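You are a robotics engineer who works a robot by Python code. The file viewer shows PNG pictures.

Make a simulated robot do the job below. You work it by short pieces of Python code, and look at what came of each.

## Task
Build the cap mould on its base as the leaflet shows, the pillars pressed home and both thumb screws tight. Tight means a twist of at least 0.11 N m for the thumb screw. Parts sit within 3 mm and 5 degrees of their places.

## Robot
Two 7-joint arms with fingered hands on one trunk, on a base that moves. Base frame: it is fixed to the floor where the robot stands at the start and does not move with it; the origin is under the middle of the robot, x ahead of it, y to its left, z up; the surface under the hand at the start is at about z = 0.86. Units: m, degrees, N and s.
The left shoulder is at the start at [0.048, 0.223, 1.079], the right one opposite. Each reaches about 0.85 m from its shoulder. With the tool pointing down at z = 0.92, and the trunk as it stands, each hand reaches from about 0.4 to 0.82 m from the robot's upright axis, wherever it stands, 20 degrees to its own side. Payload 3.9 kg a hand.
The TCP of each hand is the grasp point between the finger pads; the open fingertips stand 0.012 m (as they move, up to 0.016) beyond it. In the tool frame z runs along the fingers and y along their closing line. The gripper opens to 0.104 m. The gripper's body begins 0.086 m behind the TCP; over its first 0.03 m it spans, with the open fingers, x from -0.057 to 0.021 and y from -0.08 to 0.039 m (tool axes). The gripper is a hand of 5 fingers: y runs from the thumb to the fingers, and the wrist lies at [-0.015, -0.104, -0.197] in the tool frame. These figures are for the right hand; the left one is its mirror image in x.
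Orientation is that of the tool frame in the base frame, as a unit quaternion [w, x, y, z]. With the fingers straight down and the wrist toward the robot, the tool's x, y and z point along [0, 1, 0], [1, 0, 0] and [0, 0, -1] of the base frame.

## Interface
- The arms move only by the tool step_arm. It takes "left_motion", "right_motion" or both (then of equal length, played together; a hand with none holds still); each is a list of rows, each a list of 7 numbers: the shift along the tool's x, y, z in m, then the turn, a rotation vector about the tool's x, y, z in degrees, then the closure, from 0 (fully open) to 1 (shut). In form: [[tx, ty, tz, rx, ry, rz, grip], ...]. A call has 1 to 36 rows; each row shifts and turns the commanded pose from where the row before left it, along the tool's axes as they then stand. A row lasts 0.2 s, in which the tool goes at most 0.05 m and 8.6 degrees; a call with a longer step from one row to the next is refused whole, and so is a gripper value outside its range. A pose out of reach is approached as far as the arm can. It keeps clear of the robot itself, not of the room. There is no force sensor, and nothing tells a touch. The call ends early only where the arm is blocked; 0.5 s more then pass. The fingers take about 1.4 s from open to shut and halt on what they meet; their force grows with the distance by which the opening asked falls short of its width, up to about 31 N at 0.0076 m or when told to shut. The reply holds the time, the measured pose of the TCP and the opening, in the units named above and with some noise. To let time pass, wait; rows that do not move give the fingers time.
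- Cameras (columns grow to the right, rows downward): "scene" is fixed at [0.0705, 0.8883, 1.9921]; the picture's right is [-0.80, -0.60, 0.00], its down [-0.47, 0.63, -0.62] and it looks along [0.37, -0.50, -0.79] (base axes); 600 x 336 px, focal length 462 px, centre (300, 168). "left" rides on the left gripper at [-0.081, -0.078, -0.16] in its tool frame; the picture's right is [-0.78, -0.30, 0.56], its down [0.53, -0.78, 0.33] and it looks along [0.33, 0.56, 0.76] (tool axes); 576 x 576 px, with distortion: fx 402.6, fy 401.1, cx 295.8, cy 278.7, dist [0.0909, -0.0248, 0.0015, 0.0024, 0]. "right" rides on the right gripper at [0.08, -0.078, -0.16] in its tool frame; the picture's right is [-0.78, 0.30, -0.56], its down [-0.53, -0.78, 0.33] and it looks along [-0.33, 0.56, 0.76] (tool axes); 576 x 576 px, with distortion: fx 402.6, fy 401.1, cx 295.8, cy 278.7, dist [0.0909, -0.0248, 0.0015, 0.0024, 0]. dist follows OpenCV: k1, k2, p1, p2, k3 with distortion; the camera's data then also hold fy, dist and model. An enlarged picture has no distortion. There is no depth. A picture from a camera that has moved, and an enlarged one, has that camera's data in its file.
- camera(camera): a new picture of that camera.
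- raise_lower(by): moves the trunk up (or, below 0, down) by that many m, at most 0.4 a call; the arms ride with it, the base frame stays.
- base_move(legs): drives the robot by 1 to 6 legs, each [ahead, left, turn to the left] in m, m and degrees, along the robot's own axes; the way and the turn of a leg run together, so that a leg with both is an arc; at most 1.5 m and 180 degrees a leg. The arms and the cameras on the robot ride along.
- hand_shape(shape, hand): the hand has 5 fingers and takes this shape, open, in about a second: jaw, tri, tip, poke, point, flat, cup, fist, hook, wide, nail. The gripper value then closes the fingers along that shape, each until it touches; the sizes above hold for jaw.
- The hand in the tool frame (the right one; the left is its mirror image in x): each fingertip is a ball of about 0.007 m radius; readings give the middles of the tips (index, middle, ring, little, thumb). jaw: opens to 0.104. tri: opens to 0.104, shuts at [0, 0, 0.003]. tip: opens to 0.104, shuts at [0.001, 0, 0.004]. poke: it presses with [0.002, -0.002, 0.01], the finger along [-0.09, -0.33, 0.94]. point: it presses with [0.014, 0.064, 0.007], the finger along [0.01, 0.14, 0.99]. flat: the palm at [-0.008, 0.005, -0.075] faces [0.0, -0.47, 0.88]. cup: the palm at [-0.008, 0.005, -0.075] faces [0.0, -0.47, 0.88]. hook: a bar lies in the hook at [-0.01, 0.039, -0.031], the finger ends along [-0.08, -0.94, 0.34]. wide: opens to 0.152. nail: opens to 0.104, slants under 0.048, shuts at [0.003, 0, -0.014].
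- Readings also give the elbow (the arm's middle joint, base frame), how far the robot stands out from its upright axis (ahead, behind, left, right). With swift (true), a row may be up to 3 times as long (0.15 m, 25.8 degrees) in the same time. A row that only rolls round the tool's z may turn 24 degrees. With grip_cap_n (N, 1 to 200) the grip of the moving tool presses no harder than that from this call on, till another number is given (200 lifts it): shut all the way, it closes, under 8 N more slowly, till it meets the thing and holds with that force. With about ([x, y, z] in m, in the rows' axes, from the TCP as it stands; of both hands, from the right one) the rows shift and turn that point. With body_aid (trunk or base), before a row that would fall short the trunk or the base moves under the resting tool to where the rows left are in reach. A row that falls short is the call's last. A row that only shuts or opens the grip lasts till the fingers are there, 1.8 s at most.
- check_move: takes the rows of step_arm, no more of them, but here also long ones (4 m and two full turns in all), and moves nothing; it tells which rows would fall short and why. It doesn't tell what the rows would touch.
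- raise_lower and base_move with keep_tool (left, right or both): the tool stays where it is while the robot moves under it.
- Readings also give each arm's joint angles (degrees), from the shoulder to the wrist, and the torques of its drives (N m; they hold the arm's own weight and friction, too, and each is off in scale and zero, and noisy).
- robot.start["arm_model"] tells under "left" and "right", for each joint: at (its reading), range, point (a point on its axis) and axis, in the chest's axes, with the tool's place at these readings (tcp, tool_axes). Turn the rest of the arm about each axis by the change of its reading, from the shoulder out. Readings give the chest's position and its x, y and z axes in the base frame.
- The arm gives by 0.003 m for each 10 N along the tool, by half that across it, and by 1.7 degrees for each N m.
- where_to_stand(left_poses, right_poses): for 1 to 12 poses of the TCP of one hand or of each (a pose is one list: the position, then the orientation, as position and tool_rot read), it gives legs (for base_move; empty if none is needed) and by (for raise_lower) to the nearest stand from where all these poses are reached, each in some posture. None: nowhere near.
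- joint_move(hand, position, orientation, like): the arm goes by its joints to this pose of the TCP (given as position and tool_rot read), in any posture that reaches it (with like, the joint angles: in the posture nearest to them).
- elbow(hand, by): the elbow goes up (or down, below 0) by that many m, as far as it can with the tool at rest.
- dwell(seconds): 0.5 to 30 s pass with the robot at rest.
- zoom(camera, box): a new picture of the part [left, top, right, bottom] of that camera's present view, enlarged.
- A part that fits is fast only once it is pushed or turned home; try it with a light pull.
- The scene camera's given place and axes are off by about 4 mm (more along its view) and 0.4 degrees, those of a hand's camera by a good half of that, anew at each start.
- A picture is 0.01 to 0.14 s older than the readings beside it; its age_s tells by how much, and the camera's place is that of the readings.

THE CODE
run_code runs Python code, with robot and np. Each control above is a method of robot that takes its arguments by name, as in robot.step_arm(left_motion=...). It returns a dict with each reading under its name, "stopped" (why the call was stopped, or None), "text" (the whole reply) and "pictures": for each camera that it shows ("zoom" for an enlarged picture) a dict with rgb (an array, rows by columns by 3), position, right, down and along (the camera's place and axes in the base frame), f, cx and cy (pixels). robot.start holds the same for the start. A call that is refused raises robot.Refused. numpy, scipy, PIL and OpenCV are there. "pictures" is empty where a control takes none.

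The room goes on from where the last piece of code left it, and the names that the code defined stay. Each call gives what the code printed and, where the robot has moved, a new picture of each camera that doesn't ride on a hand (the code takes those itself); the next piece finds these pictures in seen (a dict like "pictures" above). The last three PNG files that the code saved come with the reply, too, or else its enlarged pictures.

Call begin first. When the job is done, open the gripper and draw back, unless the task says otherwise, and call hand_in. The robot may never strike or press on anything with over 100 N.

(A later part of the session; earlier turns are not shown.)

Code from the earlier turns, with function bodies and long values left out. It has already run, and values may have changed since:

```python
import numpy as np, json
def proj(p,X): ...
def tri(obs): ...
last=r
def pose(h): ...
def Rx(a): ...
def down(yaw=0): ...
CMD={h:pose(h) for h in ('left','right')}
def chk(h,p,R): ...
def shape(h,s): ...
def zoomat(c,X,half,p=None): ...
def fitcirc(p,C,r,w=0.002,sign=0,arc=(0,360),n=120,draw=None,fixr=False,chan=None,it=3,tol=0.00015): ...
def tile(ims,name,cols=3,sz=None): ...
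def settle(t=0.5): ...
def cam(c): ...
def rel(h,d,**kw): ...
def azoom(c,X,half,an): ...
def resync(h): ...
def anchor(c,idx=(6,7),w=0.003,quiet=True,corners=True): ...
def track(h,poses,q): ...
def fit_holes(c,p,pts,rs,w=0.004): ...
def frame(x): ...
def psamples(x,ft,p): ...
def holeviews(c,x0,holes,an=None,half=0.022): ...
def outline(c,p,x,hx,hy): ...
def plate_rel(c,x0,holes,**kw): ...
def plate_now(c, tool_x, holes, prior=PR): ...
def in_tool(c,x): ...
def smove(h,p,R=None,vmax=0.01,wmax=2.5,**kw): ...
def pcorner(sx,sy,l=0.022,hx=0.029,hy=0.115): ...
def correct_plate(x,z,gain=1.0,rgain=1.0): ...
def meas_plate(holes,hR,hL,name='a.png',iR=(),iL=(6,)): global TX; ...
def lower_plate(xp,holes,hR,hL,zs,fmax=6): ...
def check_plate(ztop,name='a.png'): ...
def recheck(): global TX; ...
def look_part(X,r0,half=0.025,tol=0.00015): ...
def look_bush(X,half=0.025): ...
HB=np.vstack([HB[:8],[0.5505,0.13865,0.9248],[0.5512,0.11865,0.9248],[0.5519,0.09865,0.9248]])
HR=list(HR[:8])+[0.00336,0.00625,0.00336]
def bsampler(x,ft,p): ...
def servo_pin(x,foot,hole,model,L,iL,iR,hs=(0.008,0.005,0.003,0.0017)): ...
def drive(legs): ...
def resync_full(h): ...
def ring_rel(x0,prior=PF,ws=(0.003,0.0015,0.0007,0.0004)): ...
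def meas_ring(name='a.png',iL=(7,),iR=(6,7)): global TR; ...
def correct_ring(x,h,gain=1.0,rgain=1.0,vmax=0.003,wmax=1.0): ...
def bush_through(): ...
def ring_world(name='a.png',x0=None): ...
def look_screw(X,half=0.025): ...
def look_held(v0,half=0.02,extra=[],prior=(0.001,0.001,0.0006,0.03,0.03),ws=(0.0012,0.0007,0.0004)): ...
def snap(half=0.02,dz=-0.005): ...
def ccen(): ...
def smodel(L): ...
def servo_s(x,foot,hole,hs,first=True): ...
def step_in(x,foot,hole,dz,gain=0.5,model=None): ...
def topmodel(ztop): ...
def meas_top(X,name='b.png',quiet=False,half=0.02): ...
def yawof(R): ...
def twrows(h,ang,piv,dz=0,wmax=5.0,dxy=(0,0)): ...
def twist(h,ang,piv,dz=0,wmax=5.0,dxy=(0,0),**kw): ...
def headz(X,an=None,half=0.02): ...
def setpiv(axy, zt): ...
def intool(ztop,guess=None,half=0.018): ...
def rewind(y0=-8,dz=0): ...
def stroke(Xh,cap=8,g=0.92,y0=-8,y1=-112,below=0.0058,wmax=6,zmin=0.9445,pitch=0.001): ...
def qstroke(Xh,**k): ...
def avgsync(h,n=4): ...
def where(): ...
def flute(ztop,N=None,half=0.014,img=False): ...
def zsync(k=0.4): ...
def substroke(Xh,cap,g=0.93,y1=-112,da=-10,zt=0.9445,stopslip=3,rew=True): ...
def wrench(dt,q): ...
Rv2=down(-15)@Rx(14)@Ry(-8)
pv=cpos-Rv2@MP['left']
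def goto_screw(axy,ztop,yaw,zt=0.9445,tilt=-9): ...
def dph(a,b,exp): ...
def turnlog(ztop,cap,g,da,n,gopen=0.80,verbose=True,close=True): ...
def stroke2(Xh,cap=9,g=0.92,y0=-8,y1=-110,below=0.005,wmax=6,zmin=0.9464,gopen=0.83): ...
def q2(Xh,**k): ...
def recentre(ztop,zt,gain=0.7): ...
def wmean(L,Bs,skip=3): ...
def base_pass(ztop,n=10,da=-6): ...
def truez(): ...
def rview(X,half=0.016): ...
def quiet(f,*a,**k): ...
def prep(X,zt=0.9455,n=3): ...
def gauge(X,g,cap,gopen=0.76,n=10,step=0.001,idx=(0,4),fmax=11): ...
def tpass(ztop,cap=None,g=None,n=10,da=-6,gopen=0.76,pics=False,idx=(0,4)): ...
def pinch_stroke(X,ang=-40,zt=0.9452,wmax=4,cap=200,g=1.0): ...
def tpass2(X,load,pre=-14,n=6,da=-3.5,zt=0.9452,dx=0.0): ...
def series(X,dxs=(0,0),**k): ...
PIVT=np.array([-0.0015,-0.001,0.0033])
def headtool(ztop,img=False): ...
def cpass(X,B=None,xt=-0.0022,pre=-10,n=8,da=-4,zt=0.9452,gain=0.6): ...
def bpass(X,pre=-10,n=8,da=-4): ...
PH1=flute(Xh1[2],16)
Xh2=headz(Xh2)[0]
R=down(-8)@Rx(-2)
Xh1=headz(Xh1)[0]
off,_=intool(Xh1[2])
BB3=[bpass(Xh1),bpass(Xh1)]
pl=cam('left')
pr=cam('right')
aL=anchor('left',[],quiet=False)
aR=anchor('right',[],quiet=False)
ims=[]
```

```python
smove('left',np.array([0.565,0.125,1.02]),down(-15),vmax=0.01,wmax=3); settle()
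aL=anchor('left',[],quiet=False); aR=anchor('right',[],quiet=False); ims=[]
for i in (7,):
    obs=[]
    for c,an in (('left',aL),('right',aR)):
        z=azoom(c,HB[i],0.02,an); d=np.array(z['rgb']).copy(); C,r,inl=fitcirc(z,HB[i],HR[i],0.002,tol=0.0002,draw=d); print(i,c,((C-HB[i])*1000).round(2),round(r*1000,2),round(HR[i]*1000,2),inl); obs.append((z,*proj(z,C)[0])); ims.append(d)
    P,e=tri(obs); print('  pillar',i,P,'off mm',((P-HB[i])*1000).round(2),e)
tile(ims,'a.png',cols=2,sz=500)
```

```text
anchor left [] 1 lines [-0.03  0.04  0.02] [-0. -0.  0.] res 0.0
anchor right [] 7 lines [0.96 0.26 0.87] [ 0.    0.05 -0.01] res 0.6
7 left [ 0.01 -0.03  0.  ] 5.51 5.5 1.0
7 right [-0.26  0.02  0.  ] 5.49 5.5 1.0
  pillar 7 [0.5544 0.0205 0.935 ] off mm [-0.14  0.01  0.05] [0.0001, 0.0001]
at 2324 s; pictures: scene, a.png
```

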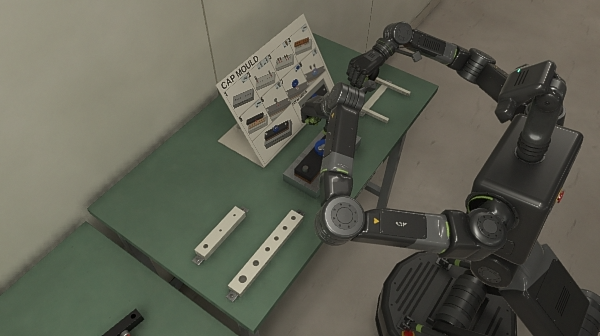

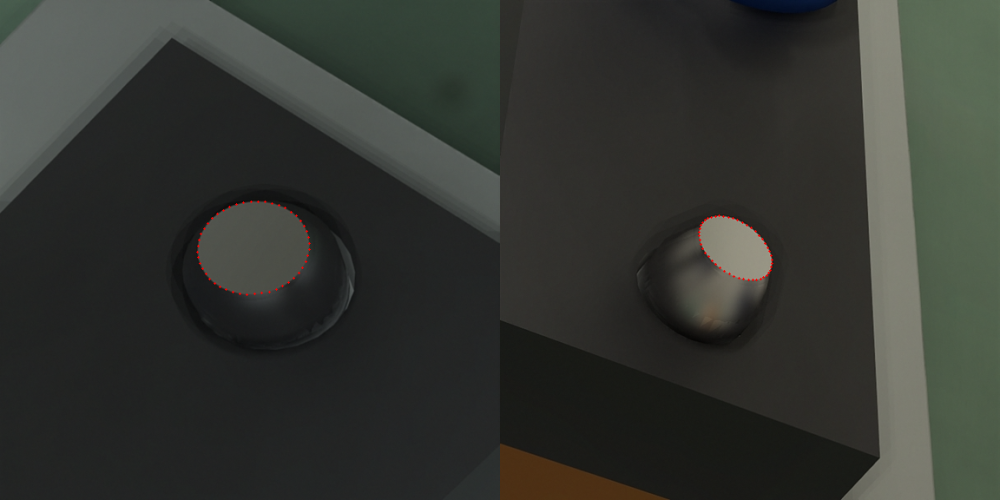

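```python
pL=np.array([0.52,0.36,1.08]); pR=np.array([0.50,-0.24,1.08])
chk('left',pL,down(-10)); chk('right',pR,down(45))
smove('left',CMD['left'][0]+[0,0.02,0.05],vmax=0.015); smove('left',pL,down(-10),vmax=0.025)
smove('right',CMD['right'][0]+[-0.01,-0.03,0.05],vmax=0.015); smove('right',pR,down(45),vmax=0.025,wmax=4)
shape('left','jaw'); shape('right','jaw'); settle(2)
print(pose('left')[0],pose('right')[0],last['left_finger_gap'],last['right_finger_gap'])
ps=cam('scene'); z=zoomat('scene',np.array([0.56,0.12,0.92]),0.15,ps)
tile([robot.start['pictures']['scene']['rgb'],ps['rgb'],z['rgb']],'a.png',cols=2,sz=900)
```

```text
jaw [[-0.0037, 0.0575, 0.0029], [0.0105, 0.0554, 0.005], [0.0269, 0.0503, 0.0025], [0.0437, 0.0473, -0.0139], [-0.0002, -0.0589, 0.0018]] 0.0954
jaw [[0.0075, 0.0528, 0.0048], [-0.0116, 0.0549, 0.0039], [-0.027, 0.0523, 0.0012], [-0.043, 0.0478, -0.0142], [0.0027, -0.054, 0.0029]] 0.0945
[0.5187 0.361  1.0769] [ 0.4997 -0.2402  1.0807] 0.1011 0.0975
at 2339 s; pictures: scene, a.png
```

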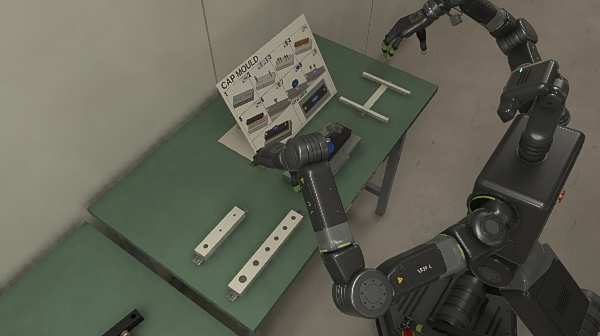

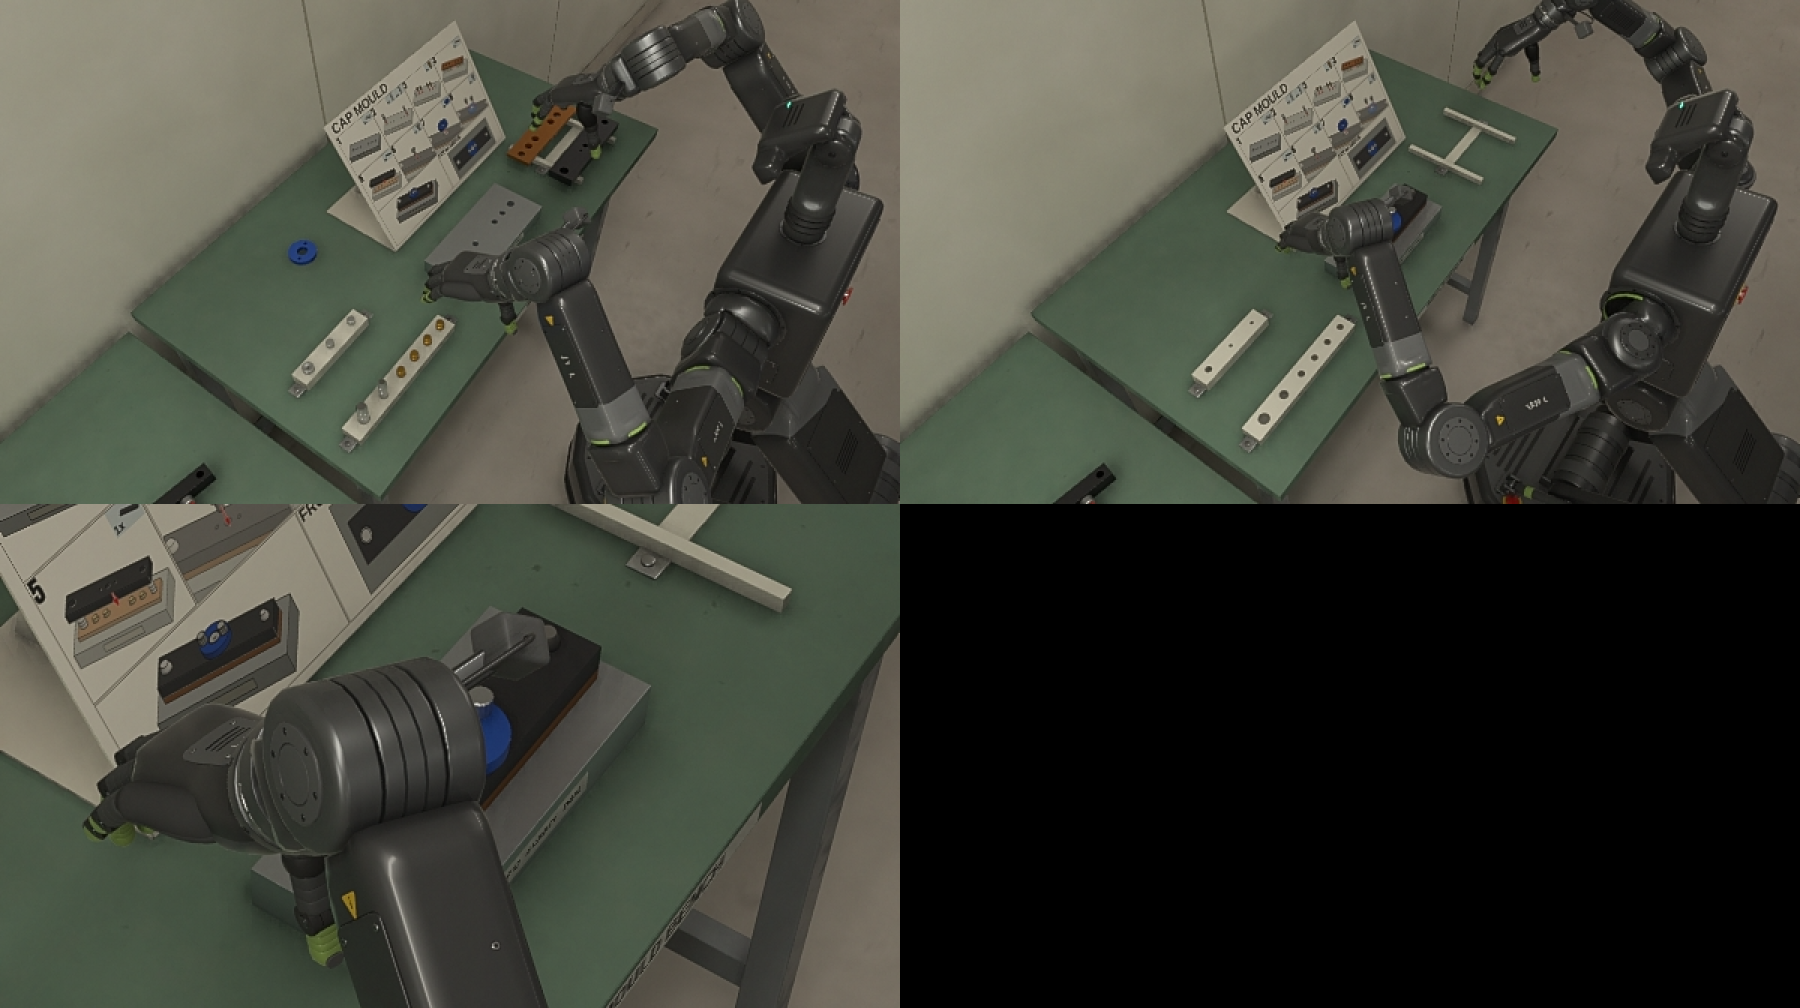

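```python
resync('left'); pL=np.array([0.45,0.50,1.06]); print(chk('left',pL,down(-10)))
smove('left',pL,down(-10),vmax=0.02); settle(1)
ps=cam('scene'); z=zoomat('scene',np.array([0.58,0.12,0.93]),0.16,ps); print(pose('left')[0]); tile([z['rgb']],'a.png',sz=1100)
```

```text
resync [-1.2  0.8 -3.3]
every row is in reach
left fingertips at the last pose, as now bent (base frame): [[0.507, 0.485, 1.056], [0.511, 0.501, 1.055], [0.513, 0.517, 1.059], [0.514, 0.533, 1.078], [0.391, 0.511, 1.056]]
[0.4512 0.5003 1.0587]
at 2345 s; pictures: scene, a.png
```

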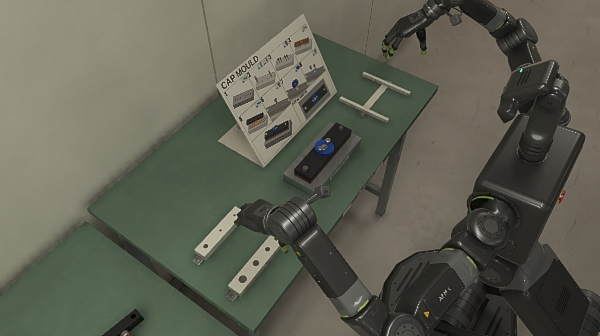

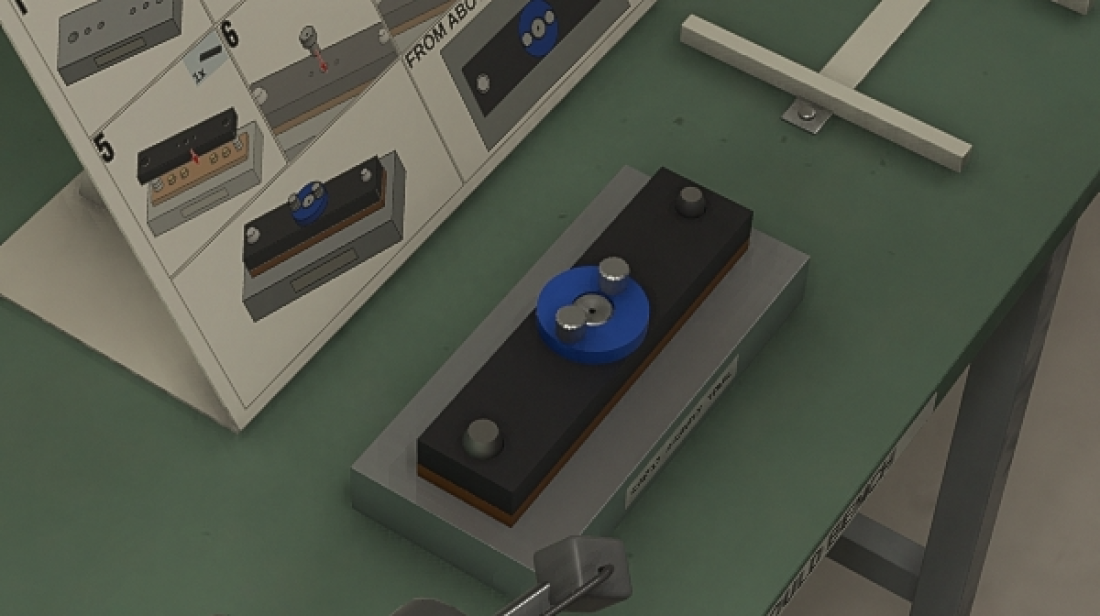

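Request:
hand_in()

```text
Handed in.
```

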